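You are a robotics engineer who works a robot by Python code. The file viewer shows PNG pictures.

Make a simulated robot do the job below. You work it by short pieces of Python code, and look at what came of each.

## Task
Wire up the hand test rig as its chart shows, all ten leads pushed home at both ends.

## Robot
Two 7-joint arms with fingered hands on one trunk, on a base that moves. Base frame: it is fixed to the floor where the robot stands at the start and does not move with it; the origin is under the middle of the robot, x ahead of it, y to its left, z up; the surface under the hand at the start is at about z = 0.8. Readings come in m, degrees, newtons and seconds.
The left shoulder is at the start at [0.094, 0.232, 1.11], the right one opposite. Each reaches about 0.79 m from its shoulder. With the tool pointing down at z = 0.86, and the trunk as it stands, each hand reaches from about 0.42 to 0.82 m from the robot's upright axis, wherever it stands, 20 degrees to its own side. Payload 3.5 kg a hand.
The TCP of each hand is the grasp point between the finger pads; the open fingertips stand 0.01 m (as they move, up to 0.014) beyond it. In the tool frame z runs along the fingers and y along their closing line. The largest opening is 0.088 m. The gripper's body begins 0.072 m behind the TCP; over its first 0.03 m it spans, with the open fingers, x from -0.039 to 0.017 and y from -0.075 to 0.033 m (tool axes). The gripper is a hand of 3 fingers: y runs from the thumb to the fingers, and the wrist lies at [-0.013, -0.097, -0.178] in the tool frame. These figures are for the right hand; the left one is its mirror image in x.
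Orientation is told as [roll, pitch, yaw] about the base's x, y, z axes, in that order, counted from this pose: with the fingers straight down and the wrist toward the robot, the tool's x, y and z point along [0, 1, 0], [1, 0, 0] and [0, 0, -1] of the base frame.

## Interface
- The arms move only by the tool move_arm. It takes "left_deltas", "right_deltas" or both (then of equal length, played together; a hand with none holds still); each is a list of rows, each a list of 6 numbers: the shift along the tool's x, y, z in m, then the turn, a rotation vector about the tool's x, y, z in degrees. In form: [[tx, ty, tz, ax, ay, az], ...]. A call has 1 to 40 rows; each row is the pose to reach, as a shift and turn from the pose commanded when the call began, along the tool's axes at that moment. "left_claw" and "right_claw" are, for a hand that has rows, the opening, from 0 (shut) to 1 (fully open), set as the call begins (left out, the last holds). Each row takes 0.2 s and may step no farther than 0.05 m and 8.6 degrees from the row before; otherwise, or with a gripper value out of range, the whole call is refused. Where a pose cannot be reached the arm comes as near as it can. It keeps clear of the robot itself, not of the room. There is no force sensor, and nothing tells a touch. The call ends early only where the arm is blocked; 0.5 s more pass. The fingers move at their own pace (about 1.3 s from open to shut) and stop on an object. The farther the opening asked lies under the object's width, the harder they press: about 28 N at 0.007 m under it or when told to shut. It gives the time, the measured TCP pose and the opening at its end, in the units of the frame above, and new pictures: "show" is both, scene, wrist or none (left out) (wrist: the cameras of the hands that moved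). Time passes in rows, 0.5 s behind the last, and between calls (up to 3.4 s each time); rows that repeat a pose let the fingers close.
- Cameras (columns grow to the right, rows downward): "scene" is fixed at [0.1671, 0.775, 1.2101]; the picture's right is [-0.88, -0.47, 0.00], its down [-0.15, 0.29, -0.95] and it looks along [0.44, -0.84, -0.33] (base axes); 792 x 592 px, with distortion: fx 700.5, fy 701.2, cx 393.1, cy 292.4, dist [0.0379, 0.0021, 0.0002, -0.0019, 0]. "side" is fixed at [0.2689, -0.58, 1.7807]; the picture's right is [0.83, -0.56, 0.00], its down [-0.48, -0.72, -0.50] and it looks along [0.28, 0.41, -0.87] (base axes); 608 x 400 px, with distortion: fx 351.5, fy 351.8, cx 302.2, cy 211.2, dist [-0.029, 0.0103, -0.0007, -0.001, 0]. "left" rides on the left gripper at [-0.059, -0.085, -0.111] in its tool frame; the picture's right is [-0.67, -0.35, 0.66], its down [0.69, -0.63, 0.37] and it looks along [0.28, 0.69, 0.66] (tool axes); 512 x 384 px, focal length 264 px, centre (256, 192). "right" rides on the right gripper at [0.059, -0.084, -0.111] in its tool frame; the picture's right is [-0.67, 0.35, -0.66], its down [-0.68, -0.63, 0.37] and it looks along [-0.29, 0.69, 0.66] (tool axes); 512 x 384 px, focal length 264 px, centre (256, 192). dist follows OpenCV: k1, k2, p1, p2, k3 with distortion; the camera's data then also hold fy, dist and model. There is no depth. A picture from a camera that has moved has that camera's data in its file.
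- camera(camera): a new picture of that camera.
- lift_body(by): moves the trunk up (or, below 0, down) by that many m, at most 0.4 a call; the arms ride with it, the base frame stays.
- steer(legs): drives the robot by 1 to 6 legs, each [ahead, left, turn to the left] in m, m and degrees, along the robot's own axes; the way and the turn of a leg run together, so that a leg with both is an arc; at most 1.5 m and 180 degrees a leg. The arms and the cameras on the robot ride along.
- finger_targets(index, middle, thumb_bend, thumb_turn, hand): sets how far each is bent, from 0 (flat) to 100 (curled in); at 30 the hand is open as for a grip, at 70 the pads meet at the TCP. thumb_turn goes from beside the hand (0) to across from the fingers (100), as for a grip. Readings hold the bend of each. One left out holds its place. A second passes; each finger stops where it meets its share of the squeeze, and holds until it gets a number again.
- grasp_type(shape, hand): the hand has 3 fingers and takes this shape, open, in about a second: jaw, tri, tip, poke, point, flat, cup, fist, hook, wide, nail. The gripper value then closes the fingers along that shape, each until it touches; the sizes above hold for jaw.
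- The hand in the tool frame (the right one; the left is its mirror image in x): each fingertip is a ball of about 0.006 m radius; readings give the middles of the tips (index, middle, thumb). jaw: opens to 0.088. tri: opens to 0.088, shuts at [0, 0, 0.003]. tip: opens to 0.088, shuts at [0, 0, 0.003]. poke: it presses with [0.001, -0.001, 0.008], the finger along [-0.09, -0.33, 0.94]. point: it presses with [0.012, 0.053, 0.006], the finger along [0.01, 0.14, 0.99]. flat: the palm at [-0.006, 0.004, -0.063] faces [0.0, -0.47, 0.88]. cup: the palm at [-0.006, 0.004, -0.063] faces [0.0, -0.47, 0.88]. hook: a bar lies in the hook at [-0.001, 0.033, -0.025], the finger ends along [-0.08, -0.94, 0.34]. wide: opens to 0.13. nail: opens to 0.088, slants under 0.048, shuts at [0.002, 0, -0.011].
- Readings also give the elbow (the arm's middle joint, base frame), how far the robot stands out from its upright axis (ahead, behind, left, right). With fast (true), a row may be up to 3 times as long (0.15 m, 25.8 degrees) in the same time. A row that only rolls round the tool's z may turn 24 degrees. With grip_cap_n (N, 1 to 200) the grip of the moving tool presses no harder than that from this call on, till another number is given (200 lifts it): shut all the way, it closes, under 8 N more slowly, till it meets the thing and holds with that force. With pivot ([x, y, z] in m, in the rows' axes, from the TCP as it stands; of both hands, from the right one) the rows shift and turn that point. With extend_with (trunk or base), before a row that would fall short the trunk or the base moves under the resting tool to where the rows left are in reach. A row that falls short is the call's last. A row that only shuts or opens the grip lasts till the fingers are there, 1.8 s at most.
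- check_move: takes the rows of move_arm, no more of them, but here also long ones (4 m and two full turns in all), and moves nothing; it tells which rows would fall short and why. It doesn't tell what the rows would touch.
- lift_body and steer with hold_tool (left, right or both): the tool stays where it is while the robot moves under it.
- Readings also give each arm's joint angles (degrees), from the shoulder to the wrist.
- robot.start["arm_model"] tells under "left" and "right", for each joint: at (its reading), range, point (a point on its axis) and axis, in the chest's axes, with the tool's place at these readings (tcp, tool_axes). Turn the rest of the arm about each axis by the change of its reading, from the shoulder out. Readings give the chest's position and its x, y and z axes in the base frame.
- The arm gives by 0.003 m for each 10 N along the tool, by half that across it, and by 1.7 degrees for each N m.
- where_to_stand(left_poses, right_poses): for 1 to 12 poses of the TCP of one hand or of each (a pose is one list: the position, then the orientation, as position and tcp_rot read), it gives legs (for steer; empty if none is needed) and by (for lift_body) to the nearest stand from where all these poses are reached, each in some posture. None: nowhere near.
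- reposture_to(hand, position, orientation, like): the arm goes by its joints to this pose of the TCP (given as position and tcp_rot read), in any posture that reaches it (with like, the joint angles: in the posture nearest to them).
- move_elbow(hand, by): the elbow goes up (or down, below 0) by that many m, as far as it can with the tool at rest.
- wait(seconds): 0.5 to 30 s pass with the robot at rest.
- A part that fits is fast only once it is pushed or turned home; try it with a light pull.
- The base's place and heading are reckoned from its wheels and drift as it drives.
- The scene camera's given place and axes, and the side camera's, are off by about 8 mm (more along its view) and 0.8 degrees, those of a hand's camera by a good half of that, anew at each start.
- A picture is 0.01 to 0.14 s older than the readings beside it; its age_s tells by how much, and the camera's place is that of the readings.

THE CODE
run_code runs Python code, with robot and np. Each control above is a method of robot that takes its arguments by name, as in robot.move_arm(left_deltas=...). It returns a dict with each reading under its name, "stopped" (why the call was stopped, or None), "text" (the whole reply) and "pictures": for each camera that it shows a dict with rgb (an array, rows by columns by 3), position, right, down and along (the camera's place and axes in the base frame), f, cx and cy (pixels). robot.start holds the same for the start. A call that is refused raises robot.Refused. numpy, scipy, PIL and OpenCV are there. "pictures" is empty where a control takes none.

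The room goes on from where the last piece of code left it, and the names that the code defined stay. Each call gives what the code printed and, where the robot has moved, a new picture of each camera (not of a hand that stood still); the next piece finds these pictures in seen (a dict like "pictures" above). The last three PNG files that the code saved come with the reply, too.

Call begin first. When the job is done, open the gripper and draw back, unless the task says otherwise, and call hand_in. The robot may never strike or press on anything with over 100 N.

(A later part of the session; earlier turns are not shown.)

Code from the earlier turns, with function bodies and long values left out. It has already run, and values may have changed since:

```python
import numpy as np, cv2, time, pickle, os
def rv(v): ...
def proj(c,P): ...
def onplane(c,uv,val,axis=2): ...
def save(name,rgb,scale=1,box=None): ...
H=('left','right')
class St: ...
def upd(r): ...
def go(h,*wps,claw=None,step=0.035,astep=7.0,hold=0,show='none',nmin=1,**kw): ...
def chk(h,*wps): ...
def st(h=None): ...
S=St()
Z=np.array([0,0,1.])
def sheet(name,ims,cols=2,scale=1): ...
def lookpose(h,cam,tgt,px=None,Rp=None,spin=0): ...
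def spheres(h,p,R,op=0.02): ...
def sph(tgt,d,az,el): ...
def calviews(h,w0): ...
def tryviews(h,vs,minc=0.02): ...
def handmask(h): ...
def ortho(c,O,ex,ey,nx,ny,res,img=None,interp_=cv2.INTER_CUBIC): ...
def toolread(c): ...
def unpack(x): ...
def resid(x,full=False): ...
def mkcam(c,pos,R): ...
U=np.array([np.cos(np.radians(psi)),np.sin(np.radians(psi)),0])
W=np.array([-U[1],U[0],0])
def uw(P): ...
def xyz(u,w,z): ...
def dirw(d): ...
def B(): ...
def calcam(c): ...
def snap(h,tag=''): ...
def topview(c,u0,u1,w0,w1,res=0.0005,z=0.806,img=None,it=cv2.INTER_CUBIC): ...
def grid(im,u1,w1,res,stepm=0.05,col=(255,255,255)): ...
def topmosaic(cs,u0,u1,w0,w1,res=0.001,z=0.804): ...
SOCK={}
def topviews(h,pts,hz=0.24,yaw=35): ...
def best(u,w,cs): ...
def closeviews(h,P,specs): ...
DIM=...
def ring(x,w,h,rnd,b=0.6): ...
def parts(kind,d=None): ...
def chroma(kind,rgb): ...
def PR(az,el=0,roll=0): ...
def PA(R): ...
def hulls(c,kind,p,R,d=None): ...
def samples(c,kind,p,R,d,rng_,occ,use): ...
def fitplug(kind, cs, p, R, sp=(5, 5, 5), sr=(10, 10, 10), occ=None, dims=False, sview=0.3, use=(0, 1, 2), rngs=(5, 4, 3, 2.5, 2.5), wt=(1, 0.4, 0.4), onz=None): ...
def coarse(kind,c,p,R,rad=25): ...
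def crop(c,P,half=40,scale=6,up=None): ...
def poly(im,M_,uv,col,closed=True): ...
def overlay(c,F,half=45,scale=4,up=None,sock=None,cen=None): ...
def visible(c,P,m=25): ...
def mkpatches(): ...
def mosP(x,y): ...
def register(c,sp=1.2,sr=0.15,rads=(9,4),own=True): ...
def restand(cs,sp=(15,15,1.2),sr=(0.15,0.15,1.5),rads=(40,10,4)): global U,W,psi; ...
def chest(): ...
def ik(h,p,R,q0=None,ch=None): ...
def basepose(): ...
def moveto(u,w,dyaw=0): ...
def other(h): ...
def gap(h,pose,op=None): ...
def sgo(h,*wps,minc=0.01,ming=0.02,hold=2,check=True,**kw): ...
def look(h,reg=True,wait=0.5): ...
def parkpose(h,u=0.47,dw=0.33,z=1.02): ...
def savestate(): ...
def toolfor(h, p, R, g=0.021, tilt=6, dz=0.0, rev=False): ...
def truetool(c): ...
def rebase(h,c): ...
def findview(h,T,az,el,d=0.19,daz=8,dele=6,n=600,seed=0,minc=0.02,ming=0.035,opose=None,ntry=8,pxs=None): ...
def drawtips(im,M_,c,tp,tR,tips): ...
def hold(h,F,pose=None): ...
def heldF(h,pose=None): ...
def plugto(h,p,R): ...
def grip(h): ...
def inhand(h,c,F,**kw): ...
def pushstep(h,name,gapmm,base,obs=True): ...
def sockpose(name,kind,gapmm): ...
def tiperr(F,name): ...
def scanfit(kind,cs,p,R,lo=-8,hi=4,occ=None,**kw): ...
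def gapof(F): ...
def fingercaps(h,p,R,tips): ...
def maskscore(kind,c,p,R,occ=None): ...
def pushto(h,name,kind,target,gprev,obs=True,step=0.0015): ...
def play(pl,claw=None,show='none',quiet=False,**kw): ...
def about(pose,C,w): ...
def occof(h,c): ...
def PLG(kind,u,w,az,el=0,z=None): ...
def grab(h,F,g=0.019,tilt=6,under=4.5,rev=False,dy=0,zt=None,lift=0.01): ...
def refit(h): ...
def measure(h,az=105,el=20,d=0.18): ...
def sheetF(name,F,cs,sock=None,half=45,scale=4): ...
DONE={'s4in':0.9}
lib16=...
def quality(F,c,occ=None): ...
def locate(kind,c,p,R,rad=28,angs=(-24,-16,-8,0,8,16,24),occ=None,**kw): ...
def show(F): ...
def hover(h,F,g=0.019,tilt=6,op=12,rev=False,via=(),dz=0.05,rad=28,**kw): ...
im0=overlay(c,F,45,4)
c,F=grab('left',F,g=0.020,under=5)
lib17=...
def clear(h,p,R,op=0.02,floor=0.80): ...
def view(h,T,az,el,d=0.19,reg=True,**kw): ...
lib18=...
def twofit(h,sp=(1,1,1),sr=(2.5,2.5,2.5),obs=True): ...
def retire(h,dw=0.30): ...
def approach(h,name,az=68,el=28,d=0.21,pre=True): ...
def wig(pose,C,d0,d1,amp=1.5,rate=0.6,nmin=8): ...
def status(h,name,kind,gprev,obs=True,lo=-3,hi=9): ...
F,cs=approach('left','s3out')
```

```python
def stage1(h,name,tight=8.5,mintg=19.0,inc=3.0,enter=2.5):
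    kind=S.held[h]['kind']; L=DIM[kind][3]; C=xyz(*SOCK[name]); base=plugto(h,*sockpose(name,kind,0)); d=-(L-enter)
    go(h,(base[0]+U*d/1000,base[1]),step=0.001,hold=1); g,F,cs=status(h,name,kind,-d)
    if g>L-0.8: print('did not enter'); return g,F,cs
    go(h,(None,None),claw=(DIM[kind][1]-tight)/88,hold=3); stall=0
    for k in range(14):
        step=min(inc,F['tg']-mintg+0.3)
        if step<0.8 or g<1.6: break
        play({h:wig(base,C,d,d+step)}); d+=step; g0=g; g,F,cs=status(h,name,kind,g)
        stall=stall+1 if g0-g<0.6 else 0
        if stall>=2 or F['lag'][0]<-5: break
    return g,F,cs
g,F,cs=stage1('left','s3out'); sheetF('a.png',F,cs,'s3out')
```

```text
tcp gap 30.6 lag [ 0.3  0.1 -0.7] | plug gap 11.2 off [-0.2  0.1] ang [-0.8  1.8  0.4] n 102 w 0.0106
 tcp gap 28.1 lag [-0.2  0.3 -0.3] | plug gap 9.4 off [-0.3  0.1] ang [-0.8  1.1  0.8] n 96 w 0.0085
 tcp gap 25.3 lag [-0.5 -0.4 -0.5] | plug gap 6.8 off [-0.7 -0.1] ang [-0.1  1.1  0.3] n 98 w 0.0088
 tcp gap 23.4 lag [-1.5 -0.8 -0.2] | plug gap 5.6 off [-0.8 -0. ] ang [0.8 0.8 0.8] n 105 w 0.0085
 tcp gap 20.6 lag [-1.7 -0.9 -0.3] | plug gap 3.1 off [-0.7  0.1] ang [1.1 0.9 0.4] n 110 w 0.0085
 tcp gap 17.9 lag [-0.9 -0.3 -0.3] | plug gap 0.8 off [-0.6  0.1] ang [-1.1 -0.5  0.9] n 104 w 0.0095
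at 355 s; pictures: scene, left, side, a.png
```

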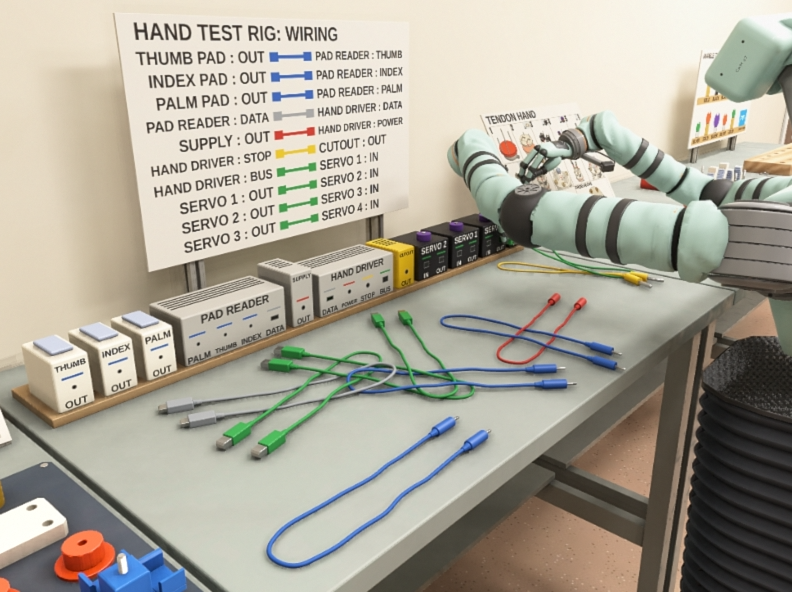

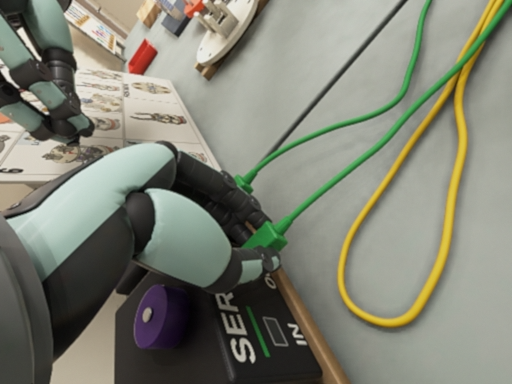

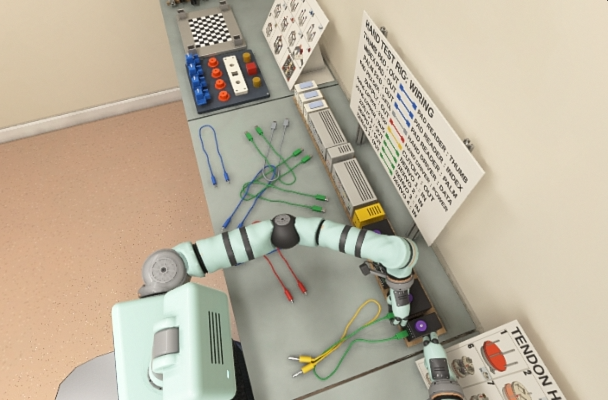

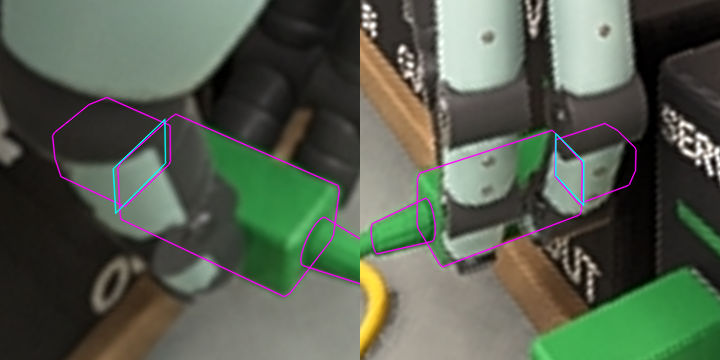

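```python
import inspect
lib19 = r'''
def stage1(h,name,tight=8.5,mintg=18.5,inc=3.0,enter=2.5,amp=1.5):
    kind=S.held[h]['kind']; L=DIM[kind][3]; C=xyz(*SOCK[name]); base=plugto(h,*sockpose(name,kind,0)); d=-(L-enter)
    go(h,(base[0]+U*d/1000,base[1]),step=0.001,hold=1); g,F,cs=status(h,name,kind,-d)
    if g>L-0.8: print('did not enter'); return g,F,cs
    if tight: go(h,(None,None),claw=max(0,DIM[kind][1]-tight)/88,hold=3)
    stall=0
    for k in range(16):
        step=min(inc,F['tg']-mintg+0.3,g+0.5)
        if step<0.8 or g<1.3: break
        play({h:wig(base,C,d,d+step,amp)}); d+=step; g0=g; g,F,cs=status(h,name,kind,g)
        stall=stall+1 if g0-g<0.6 else 0
        if stall>=2 or F['lag'][0]<-5: break
    return g,F,cs
def seat(h,name,g,extra=2.0):
    kind=S.held[h]['kind']; play({h:wig(S.cmd[h],xyz(*SOCK[name]),0,extra,1.0)}); return status(h,name,kind,g)
def letgo(h,name,F,op=9):
    kind=S.held[h]['kind']; back=max(0,-F['lag'][0]-0.3)/1000
    go(h,(S.cmd[h][0]-U*back,None),hold=0); go(h,(None,None),claw=(DIM[kind][1]+op)/88,hold=2)
    tp,tR=S.cmd[h]; go(h,(tp-U*0.002,None),(tp+Z*0.03-U*0.005,None),(tp+Z*0.07-U*0.05,None),step=0.01,hold=1)
def verify(h,name,kind,g=1,save_='a.png'):
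    cs=[look(other(h)),look(h,wait=0)]; C=xyz(*SOCK[name]); cs=[c for c in cs if visible(c,C-U*0.02,12)]
    occ=dict(balls=fingercaps(h,*S.cmd[h],S.r[h+'_fingertips']),uface=True)
    F=scanfit(kind,cs,*sockpose(name,kind,g),lo=-8,hi=2,occ=occ,sr=(3,4,4)); DONE[name]=gapof(F); print('VERIFY',name,show(F),'gap',gapof(F),[c['reg']['n'] for c in cs])
    ims=[overlay(c_,F,40,4,Z) for c_ in cs]+[crop(cs[0],C,20,8,Z)[0]]
    if save_: sheet(save_,ims,3)
    return F,cs
'''
open('lib19.py','w').write(lib19); exec(lib19)
g,F,cs=seat('left','s3out',g); letgo('left','s3out',F); F,cs=verify('left','s3out','green')
```

```text
tcp gap 16.5 lag [-1.5 -0.3 -0.3] | plug gap 0.6 off [-0.4  0.2] ang [-0.3 -0.3 -0.2] n 112 w 0.0105
VERIFY s3out front [ 714.4 -366.1  840.6] ang [-0.1  0.4  0.7] n 189 med 0.09 q  gap 0.5 [74, 38]
at 363 s; pictures: scene, left, side, a.png
```

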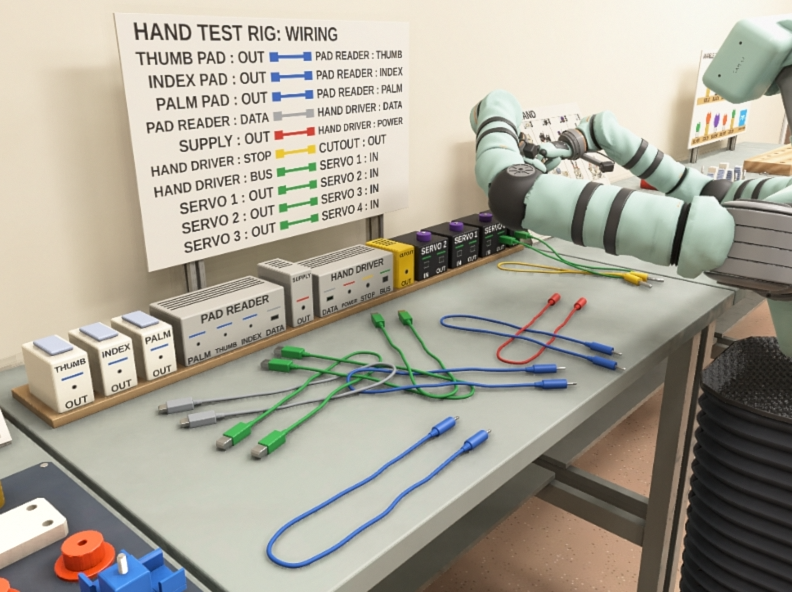

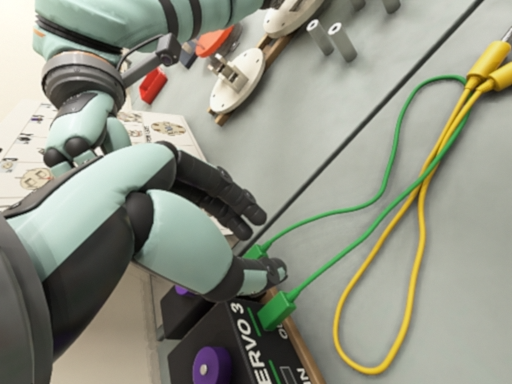

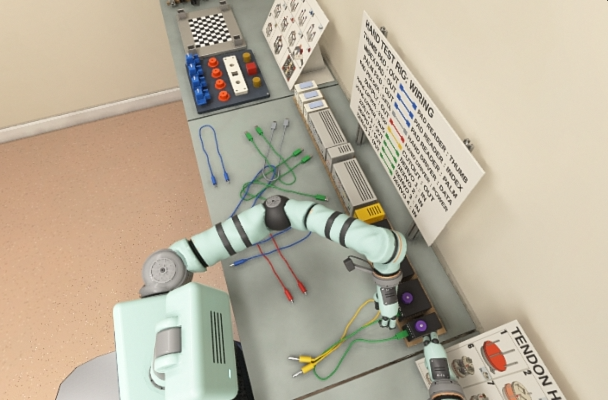

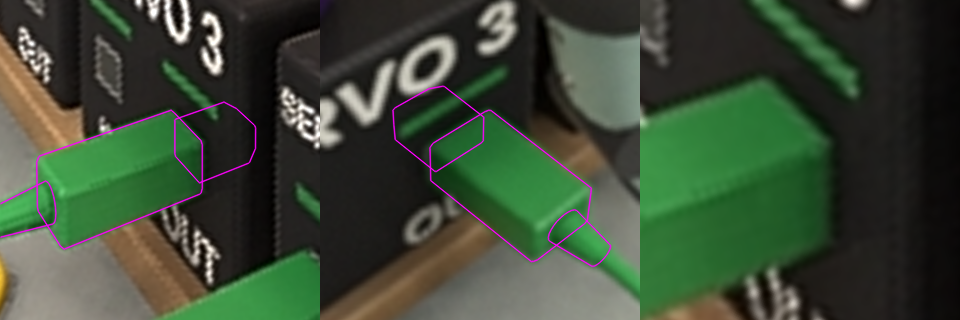

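```python
ca=cs[0]; ims=[]
for n in ('s3out','s4in'):
    F=fitplug('green',[ca],*sockpose(n,'green',0.7),sp=(2,0.2,0.2),sr=(1,1,1),occ=dict(uface=True),sview=0.01,rngs=(3,2.5,2.5)); print(n,show(F),gapof(F))
retire('left',0.2)
C=xyz(S.uface-0.01,-0.393,0.84)
cb=view('left',C,10,62,0.17,daz=12); print(cb['reg'],uw(cb['position']))
for n in ('s3out','s4in'):
    F=fitplug('green',[ca,cb],*sockpose(n,'green',0.7),sp=(2,0.5,0.5),sr=(2,2,2),occ=dict(uface=True),rngs=(3,2.5,2.5)); print(n,show(F),gapof(F))
    ims+=[crop(c_,xyz(*SOCK[n]),20,8,Z)[0] for c_ in (ca,cb)]
sheet('a.png',ims,4)
```

```text
s3out front [ 714.4 -365.7  840.3] ang [0.  0.2 0.2] n 102 med 0.09 q  0.4
s4in front [ 713.8 -419.7  840.5] ang [0.3 0.2 0.4] n 133 med 0.09 q  1.1
{'n': 91, 'med': 0.15, 'dx': array([-0.27, -1.49,  0.42, -0.12, -0.09, -0.12]), 'sd': array([0.27, 0.2 , 0.2 , 0.05, 0.1 , 0.04])} [ 0.6163 -0.3759  1.0019]
s3out front [ 714.4 -365.9  840.4] ang [ 0.2  0.2 -0.7] n 213 med 0.11 q  0.5
s4in front [ 713.9 -419.9  840.6] ang [-0.4  0.8 -0.8] n 230 med 0.13 q  1.0
at 370 s; pictures: scene, left, side, a.png
```

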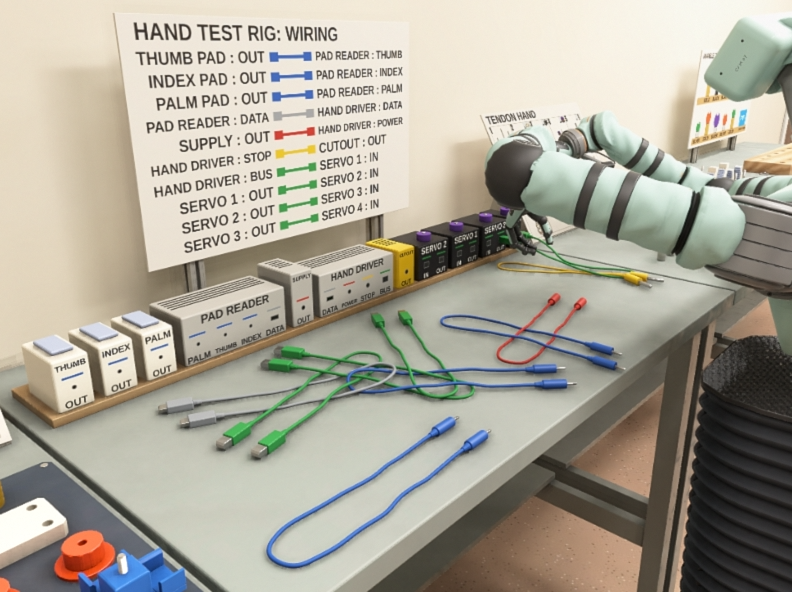

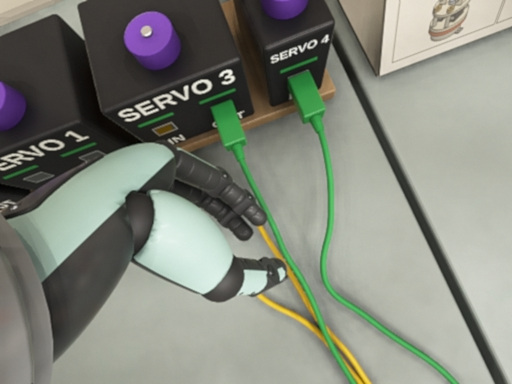

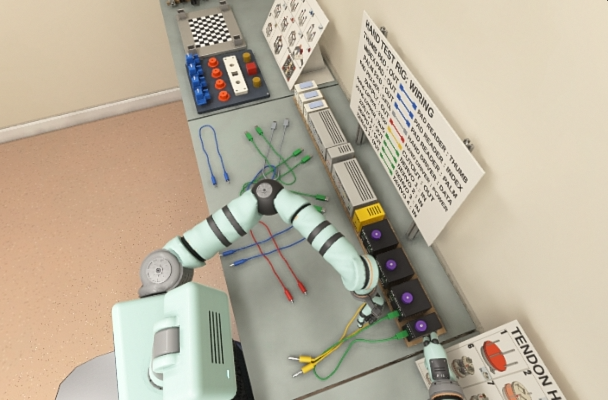

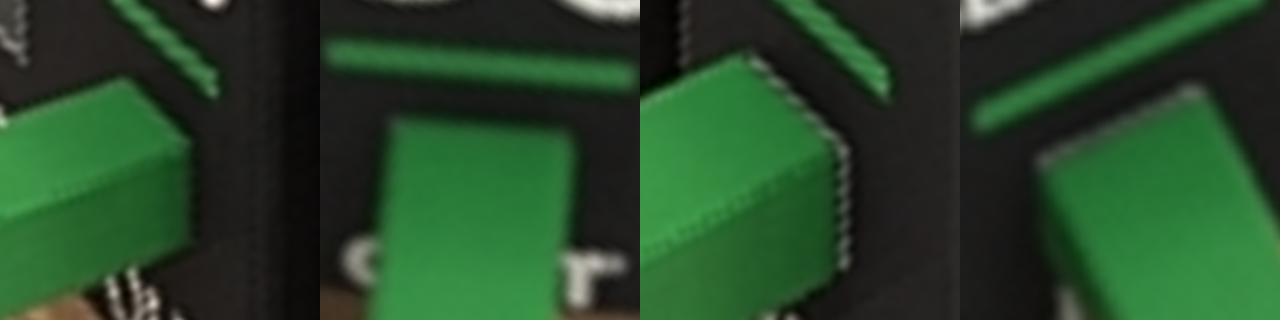

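```python
lib20 = r'''
def regrip(h,name,kind,g0,above=True,g=22,tilt=6,tight=8.5,op=9):
    p,R=sockpose(name,kind,g0); tp,tR=toolfor(h,p,R,g/1000,tilt,dz=0.003)
    if above:
        sgo(h,(tp+Z*0.06-U*0.04,tR),(tp+Z*0.03-U*0.003,tR),claw=(DIM[kind][1]+op)/88,minc=0.0,step=0.02)
        c=look(h); rebase(h,c); go(h,(tp,tR),step=0.005,hold=1)
    else:
        go(h,(None,None),claw=(DIM[kind][1]+op)/88,hold=2); c=look(h); rebase(h,c); go(h,(tp,tR),step=0.003,astep=1.5,hold=1)
    c=look(h); rebase(h,c); go(h,(tp,tR),step=0.003,astep=1.5,hold=1)
    go(h,(None,None),claw=max(0,DIM[kind][1]-tight)/88,hold=4); hold(h,dict(kind=kind,p=p,R=R))
    return status(h,name,kind,g0)
def pushmore(h,name,g,F,inc=2.0,n=6,mintg=17.0,amp=1.5,home=0.75):
    kind=S.held[h]['kind']; C=xyz(*SOCK[name]); base=S.cmd[h]; d=0; stall=0; cs=None
    for k in range(n):
        step=min(inc,F['tg']-mintg+0.3)
        if step<0.5: break
        play({h:wig(base,C,d,d+step,amp)}); d+=step; g0=g; g,F,cs=status(h,name,kind,g)
        stall=stall+1 if g0-g<0.3 else 0
        if (g<home and stall) or stall>=3 or F['lag'][0]<-4.5: break
    return g,F,cs
'''
open('lib20.py','w').write(lib20); exec(lib20)
retire('right'); retire('left',0.2)
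p,R=sockpose('s4in','green',1); tp,tR=toolfor('left',p,R,0.022,6,dz=0.003)
sgo('left',(tp+Z*0.06-U*0.04,tR),claw=0.27)
view('right',p,-68,28,0.24,daz=8,n=1500,opose=(tp,tR))
g,F,cs=regrip('left','s4in','green',1.0)
g,F,cs=pushmore('left','s4in',g,F,inc=1.5,n=4)
letgo('left','s4in',F); F,cs=verify('left','s4in','green')
```

```text
tcp gap 23.6 lag [-0.6  0.3  1. ] | plug gap 1.9 off [ 0.4 -0.5] ang [ 0.3 -1.3  0.7] n 71 w 0.0102
 tcp gap 23.5 lag [-2.   0.7  1.2] | plug gap 2.5 off [ 0.3 -0.6] ang [-1.6 -4.5  0.7] n 78 w 0.0108
 tcp gap 22.0 lag [-2.   1.7  1.5] | plug gap 0.1 off [ 0.7 -0.5] ang [ 0.3  0.7 -0.2] n 41 w 0.0108
 tcp gap 20.4 lag [-1.9  0.7  0.4] | plug gap 1.0 off [ 0.4 -1. ] ang [-2.5 -4.1  1.4] n 81 w 0.0103
 tcp gap 20.2 lag [-3.2  0.8  1.2] | plug gap 1.7 off [1.7 0.9] ang [-0.3 -1.3  1.2] n 89 w 0.0102
VERIFY s4in front [ 714.5 -419.8  840.7] ang [-0.   0.1  0.4] n 175 med 0.10 q  gap 0.4 [26, 12]
at 405 s; pictures: scene, right, left, side, a.png
```

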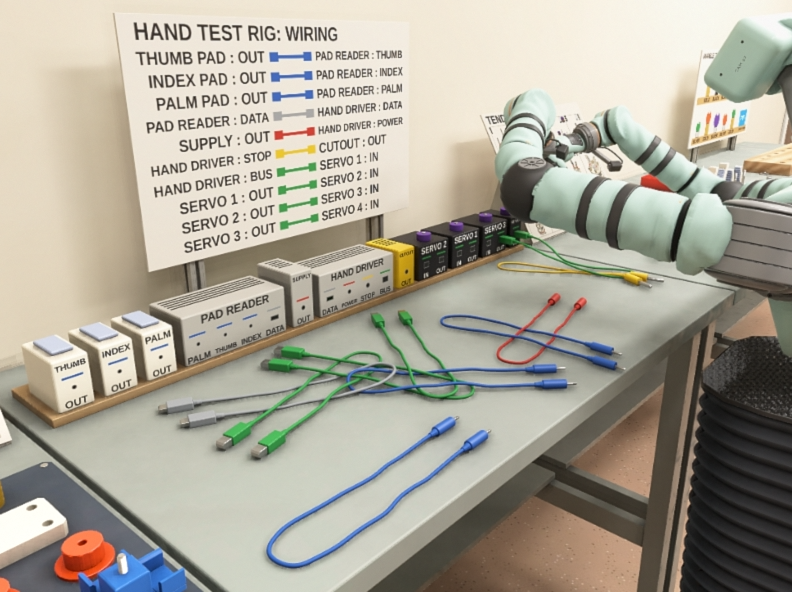

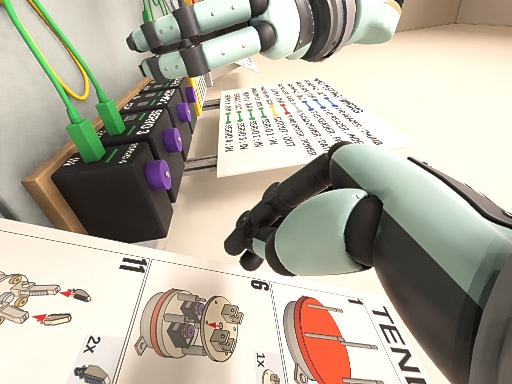

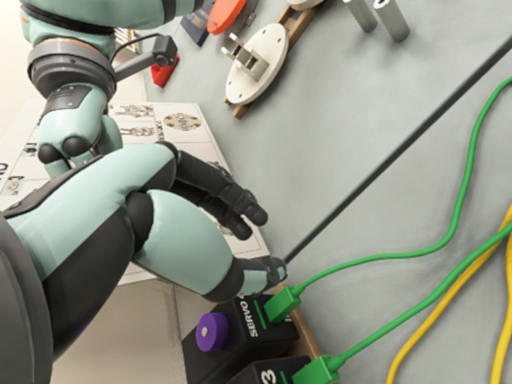

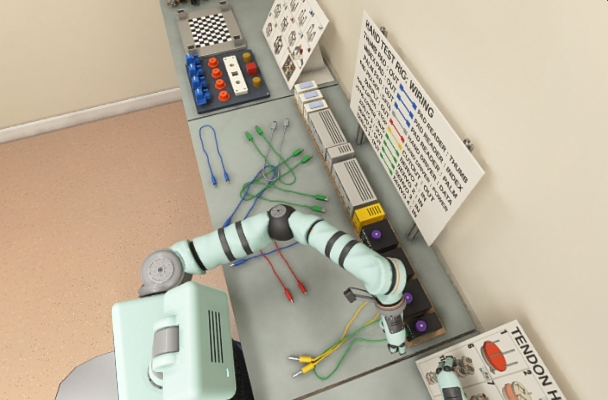

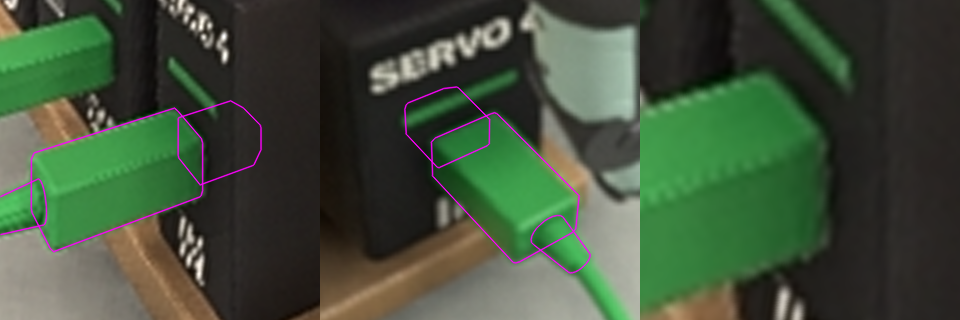

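```python
lib21 = r'''
def reanchor(hs=H):
    b=basepose(); cs=[]
    for h in hs:
        sg=1 if h=='left' else -1; w=float(np.clip(b[1]+sg*0.17,-0.33,0.42))
        v=lookpose(h,xyz(0.50,w,1.02),xyz(0.68,w,0.83),(340,170) if h=='left' else (170,170))
        sgo(h,v); cs.append(look(h,False))
    restand(cs); cs=[register(calcam(c)) for c in cs]; savestate(); return cs
def station(w,u=0.037,hs=H,ret=True):
    if ret:
        for h in H: retire(h,0.27)
    moveto(u,w); return reanchor(hs)
def tv(c,u0,u1,w0,w1,res=0.0005,step=0.02): return grid(topview(c,u0,u1,w0,w1,res),u1,w1,res,step)
'''
open('lib21.py','w').write(lib21); exec(lib21)
cs=station(-0.05); print(basepose())
sgo('left',parkpose('left',0.48,0.40,1.03))
c,F=hover('right',PLG('green',665,52,-33)); save('a.png',overlay(c,F,60,3)); st()
```

```text
base [ 0.032 -0.048  0.605]
restand {'n': 201, 'med': 0.1, 'dx': array([-0.23, -4.86, -0.06,  0.03, -0.01,  0.06]), 'sd': array([0.29, 0.17, 0.33, 0.02, 0.09, 0.02])}
restand {'n': 166, 'med': 0.08, 'dx': array([-0.64, -4.27,  0.14, -0.01,  0.01, -0.08]), 'sd': array([0.33, 0.23, 0.38, 0.03, 0.1 , 0.04])}
[ 0.0317 -0.0522  0.595 ]
hover front [665.4  52.1 805.7] ang [-33.3  -0.    0.1] n 119 med 0.08 q 1.0 reg 163
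left [0.5801, 0.2123, 1.0303] [0.0, -0.1, -64.6] w 0.0237 q [99.3, 114.5, -50.1, 95.5, 164.5, -101.4, -1.0] elb [0.3091, 0.4043, 1.0787]
right [0.6408, -0.103, 0.8576] [-5.9, -0.1, 42.0] w 0.0273 q [103.1, 24.1, -51.4, 79.5, 89.2, -89.3, 40.3] elb [0.3944, -0.379, 0.9504]
at 425 s; pictures: scene, right, left, side, a.png
```

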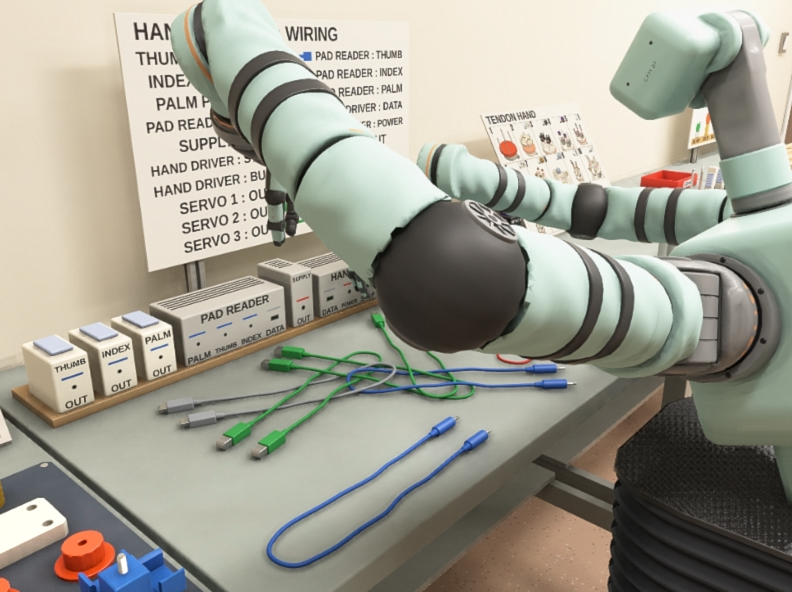

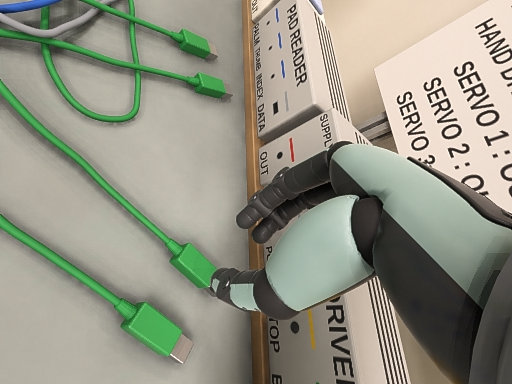

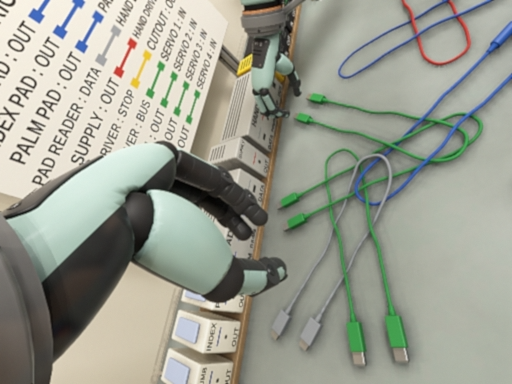

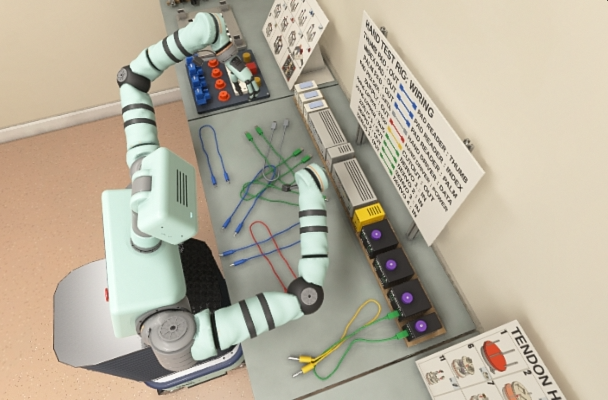

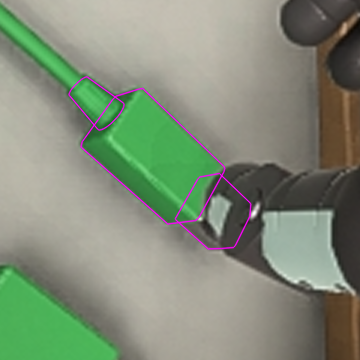

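```python
lib22 = r'''
def elbowup(h,zmin=1.0):
    z=S.r[h+'_elbow'][2]
    if z<zmin-0.01:
        r=upd(robot.move_elbow(hand=h,by=float(zmin-z+0.01))); print('elbow',h,z,'->',S.r[h+'_elbow'][2],r['stopped'])
def carry(h,*wps,step=0.012,astep=4,**kw):
    # waypoints (u,w,z,az[,el]) in mm for the plug front
    return sgo(h,*[plugto(h,xyz(q[0]/1000,q[1]/1000,q[2]/1000),PR(q[3],q[4] if len(q)>4 else 0)) for q in wps],step=step,astep=astep,minc=kw.pop('minc',0.002),**kw)
'''
open('lib22.py','w').write(lib22); exec(lib22)
elbowup('right',1.02); c=look('right'); rebase('right',c); F=locate('green',c,F['p'],F['R'],occ=occof('right',c)); print(show(F))
c,F=grab('right',F,g=0.020,under=5); print(S.r['right_elbow'])
carry('right',(660,45,860,-35),(640,-20,900,-50),(630,-70,910,-60)); c,F=refit('right')
cl=look('left'); save('a.png',tv(cl,0.31,0.71,-0.1,0.46,0.0007,0.05))
```

```text
elbow right 0.9504 -> 1.0316 None
front [665.5  52.1 805.7] ang [-33.3  -0.    0.2] n 120 med 0.08 q 1.0
held front [667.3  52.6 816.2] ang [-31.7  -0.2  -1.3] n 46 med 0.10 q  [-0.0196  0.0006  0.0075] (0.0125, [[3.4, 9.6, 2.4], [-9.3, 10.8, 2.3], [-0.1, -12.2, 1.9]], [66.0, 66.0, 64.0, 100.0])
[0.3916, -0.3963, 1.0102]
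refit front [629.1 -70.2 910.1] ang [-59.3   0.4  -1.3] n 55 med 0.10 q  [-0.0192  0.001   0.0077] 0.0124
at 439 s; pictures: scene, right, side, a.png
```

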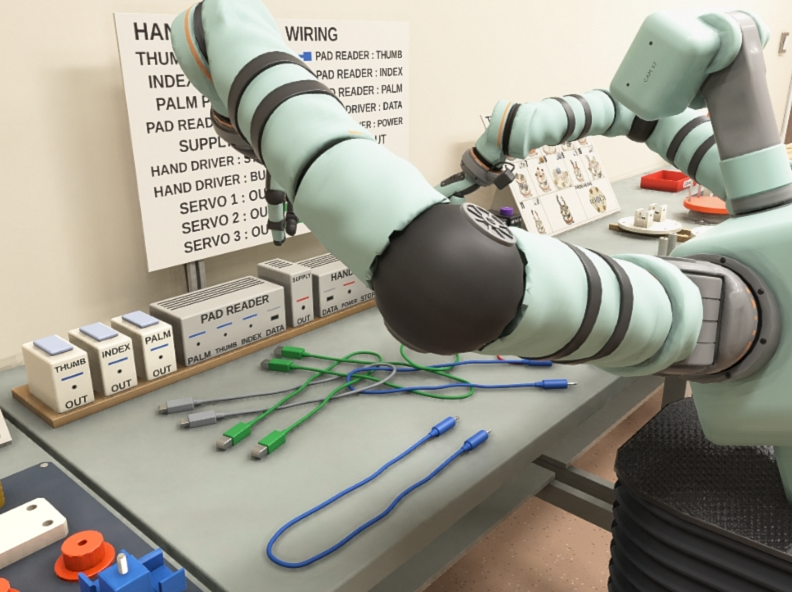

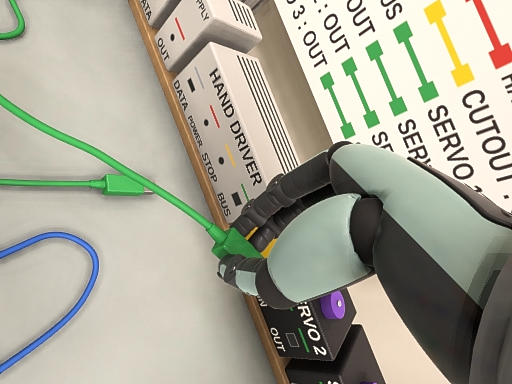

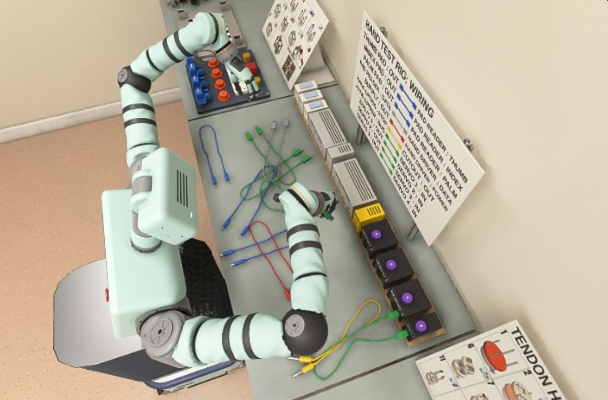

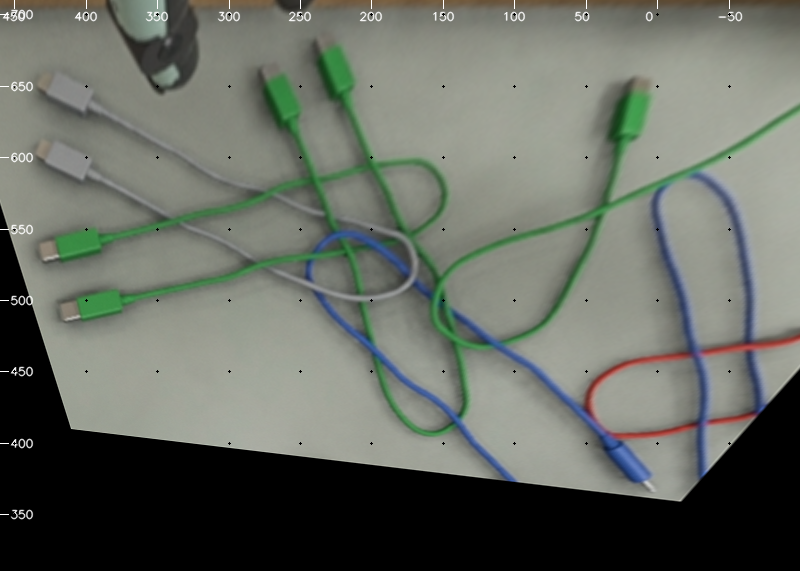

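```python
carry('right',(590,-130,930,-70),(570,-200,930,-75)); c,F=refit('right')
cl=look('left'); save('a.png',tv(cl,0.31,0.71,-0.2,0.36,0.0007,0.05))
```

```text
refit front [ 571.1 -199.9  929.3] ang [-75.9   1.2   0.5] n 51 med 0.10 q  [-0.0194  0.0011  0.0077] 0.0129
at 443 s; pictures: scene, right, side, a.png
```

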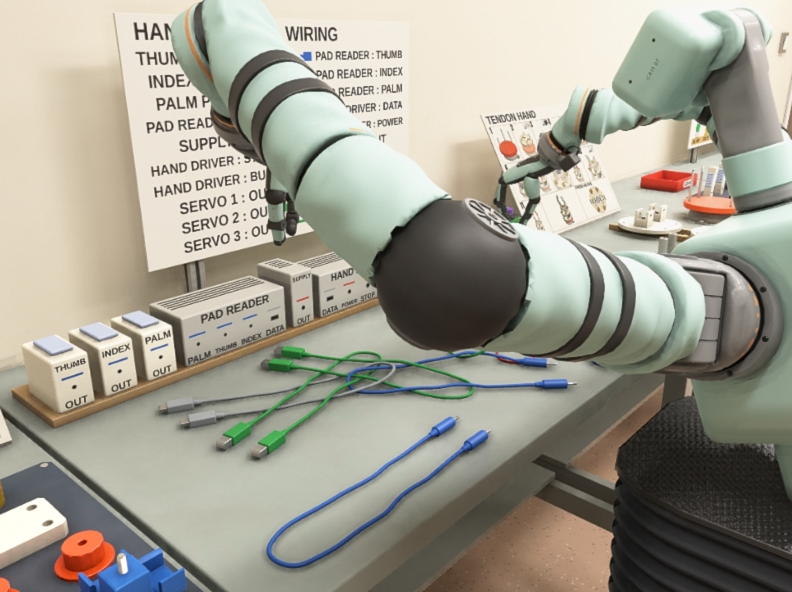

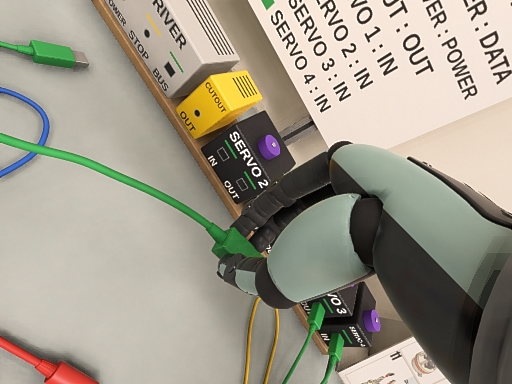

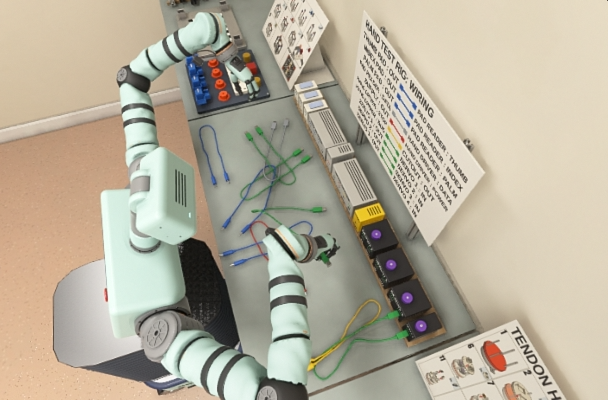

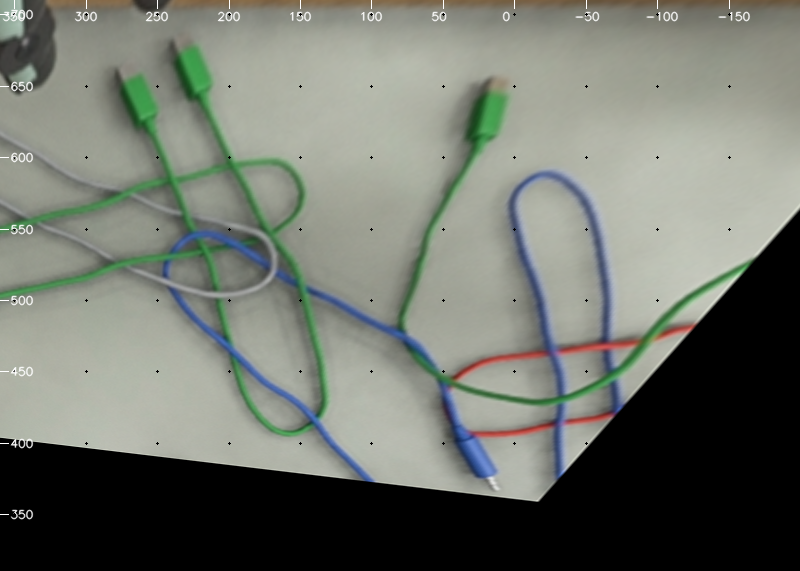

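```python
sgo('left',parkpose('left',0.46,0.25,1.03))
carry('right',(540,-300,940,-80)); c,F=refit('right')
cl=look('left'); save('a.png',tv(cl,0.31,0.71,-0.28,0.28,0.0007,0.05))
```

```text
refit front [ 540.3 -300.1  939.8] ang [-78.5  -0.8  -2.5] n 39 med 0.22 q  [-0.0198  0.0015  0.0081] 0.0127
at 449 s; pictures: scene, right, left, side, a.png
```

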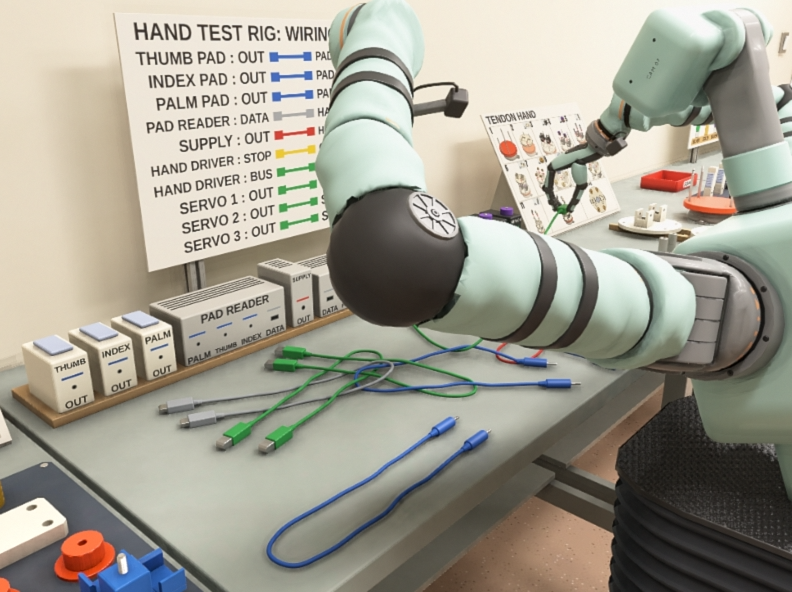

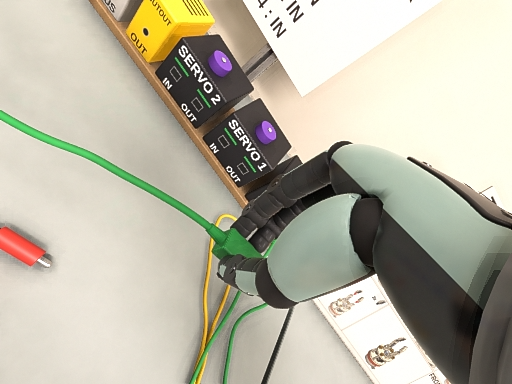

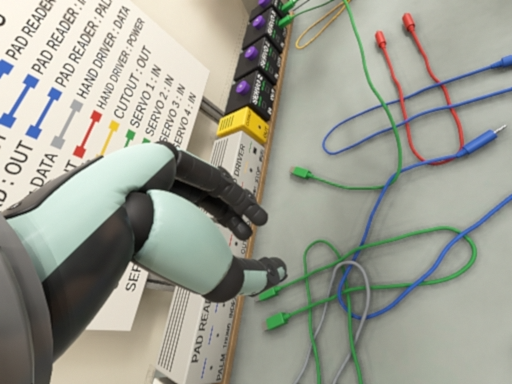

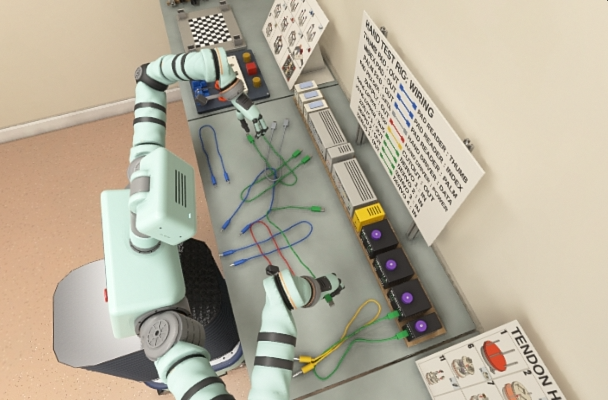

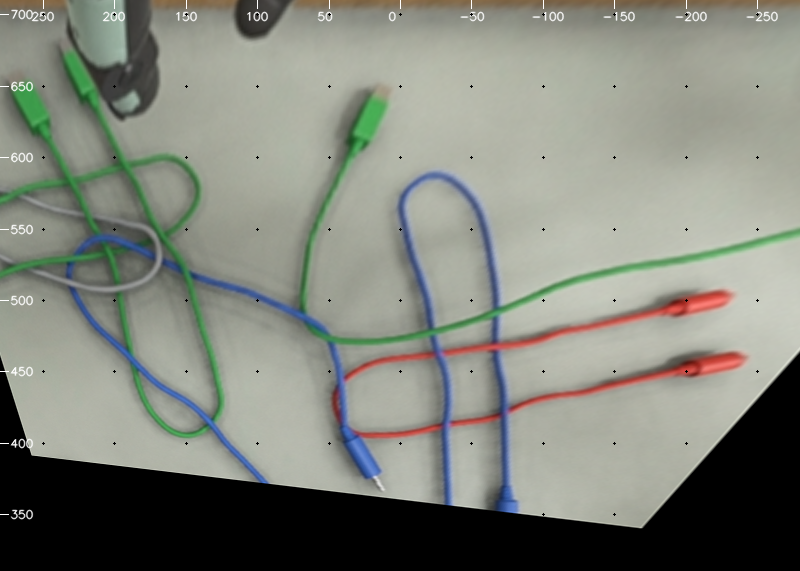

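```python
carry('right',(460,-330,940,-90),(440,-400,940,-95)); c,F=refit('right')
cl=look('left'); save('a.png',tv(cl,0.31,0.71,-0.28,0.28,0.0007,0.05))
```

```text
Traceback (most recent call last):
  File "code53", line 2, in <module>
    carry('right',(460,-330,940,-90),(440,-400,940,-95)); c,F=refit('right')
    ~~~~~^^^^^^^^^^^^^^^^^^^^^^^^^^^^^^^^^^^^^^^^^^^^^^^
RuntimeError: right hand would fall short: row 1 (row 1: joint 4 at its end (1 is at the shoulder); short by 0.01 m and 1.0 degrees; another posture of the arm reaches the last pose; with extend_with the robot looks for a place from which the rows are in reach)
right fingertips at the last pose, as now bent (base frame): [[0.339, -0.478, 0.943], [0.334, -0.491, 0.944], [0.316, -0.474, 0.942]]
at 449 s; pictures: scene, side
```

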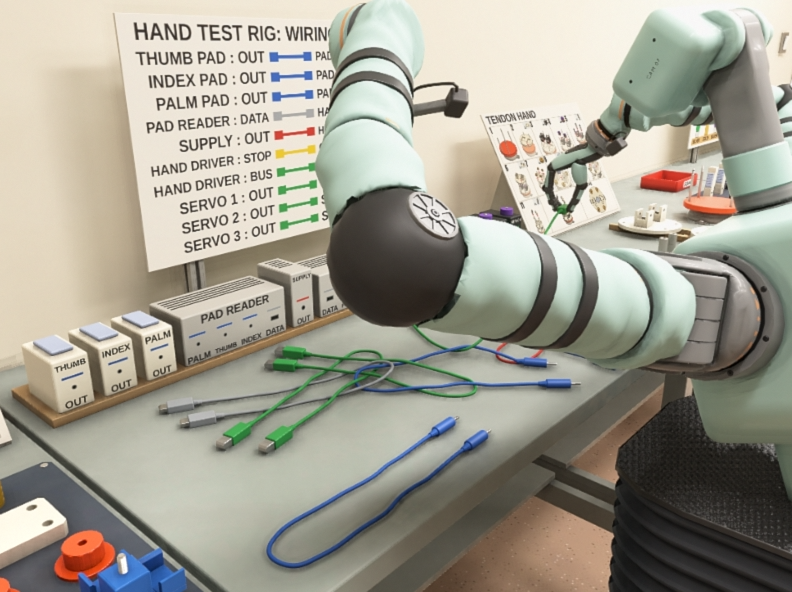

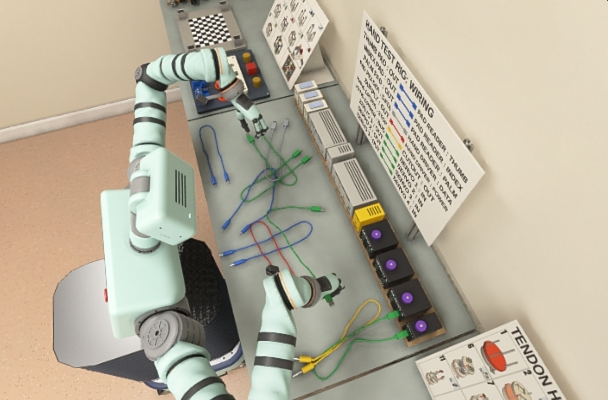

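```python
carry('right',(500,-360,940,-70),(480,-420,940,-70)); c,F=refit('right')
cl=look('left'); save('a.png',tv(cl,0.31,0.71,-0.28,0.28,0.0007,0.05))
```

```text
refit front [ 477.9 -421.6  940.8] ang [-71.9   1.1   2. ] n 47 med 0.20 q  [-0.0199  0.0012  0.008 ] 0.0121
at 454 s; pictures: scene, right, side, a.png
```

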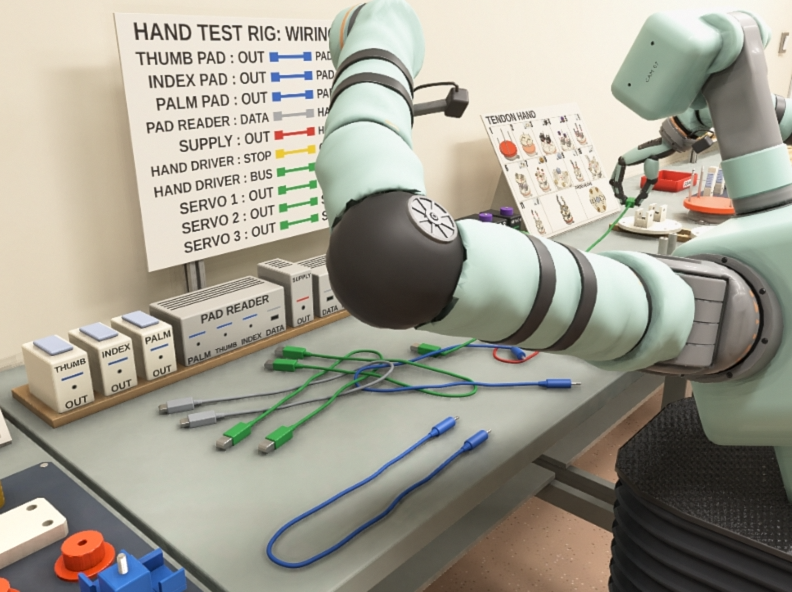

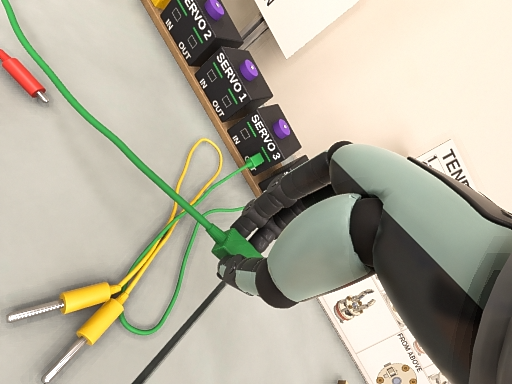

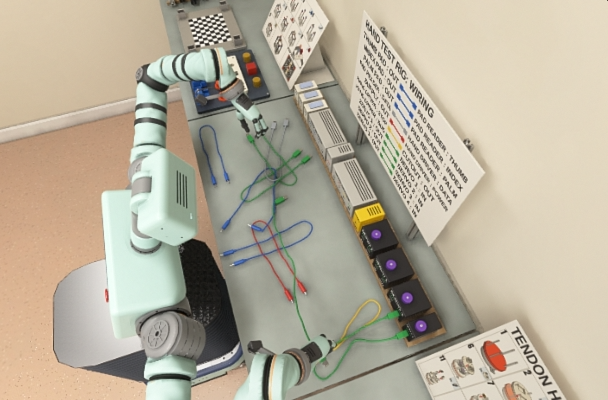

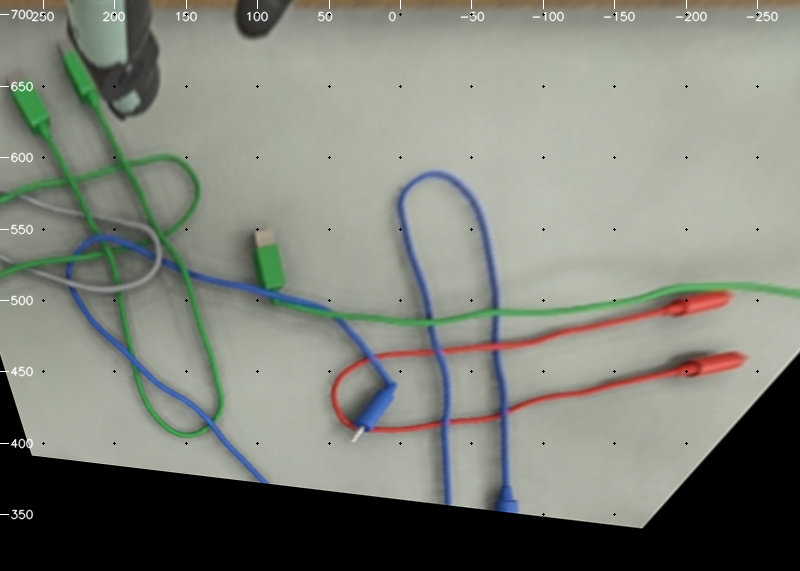

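```python
carry('right',(500,-500,930,-70)); c,F=refit('right')
cl=look('left'); save('a.png',tv(cl,0.33,0.63,-0.18,0.28,0.0006,0.05))
```

```text
refit front [ 501.1 -500.   929.1] ang [-70.1   0.3   0.3] n 45 med 0.13 q  [-0.0199  0.0011  0.0081] 0.012
at 457 s; pictures: scene, right, side, a.png
```

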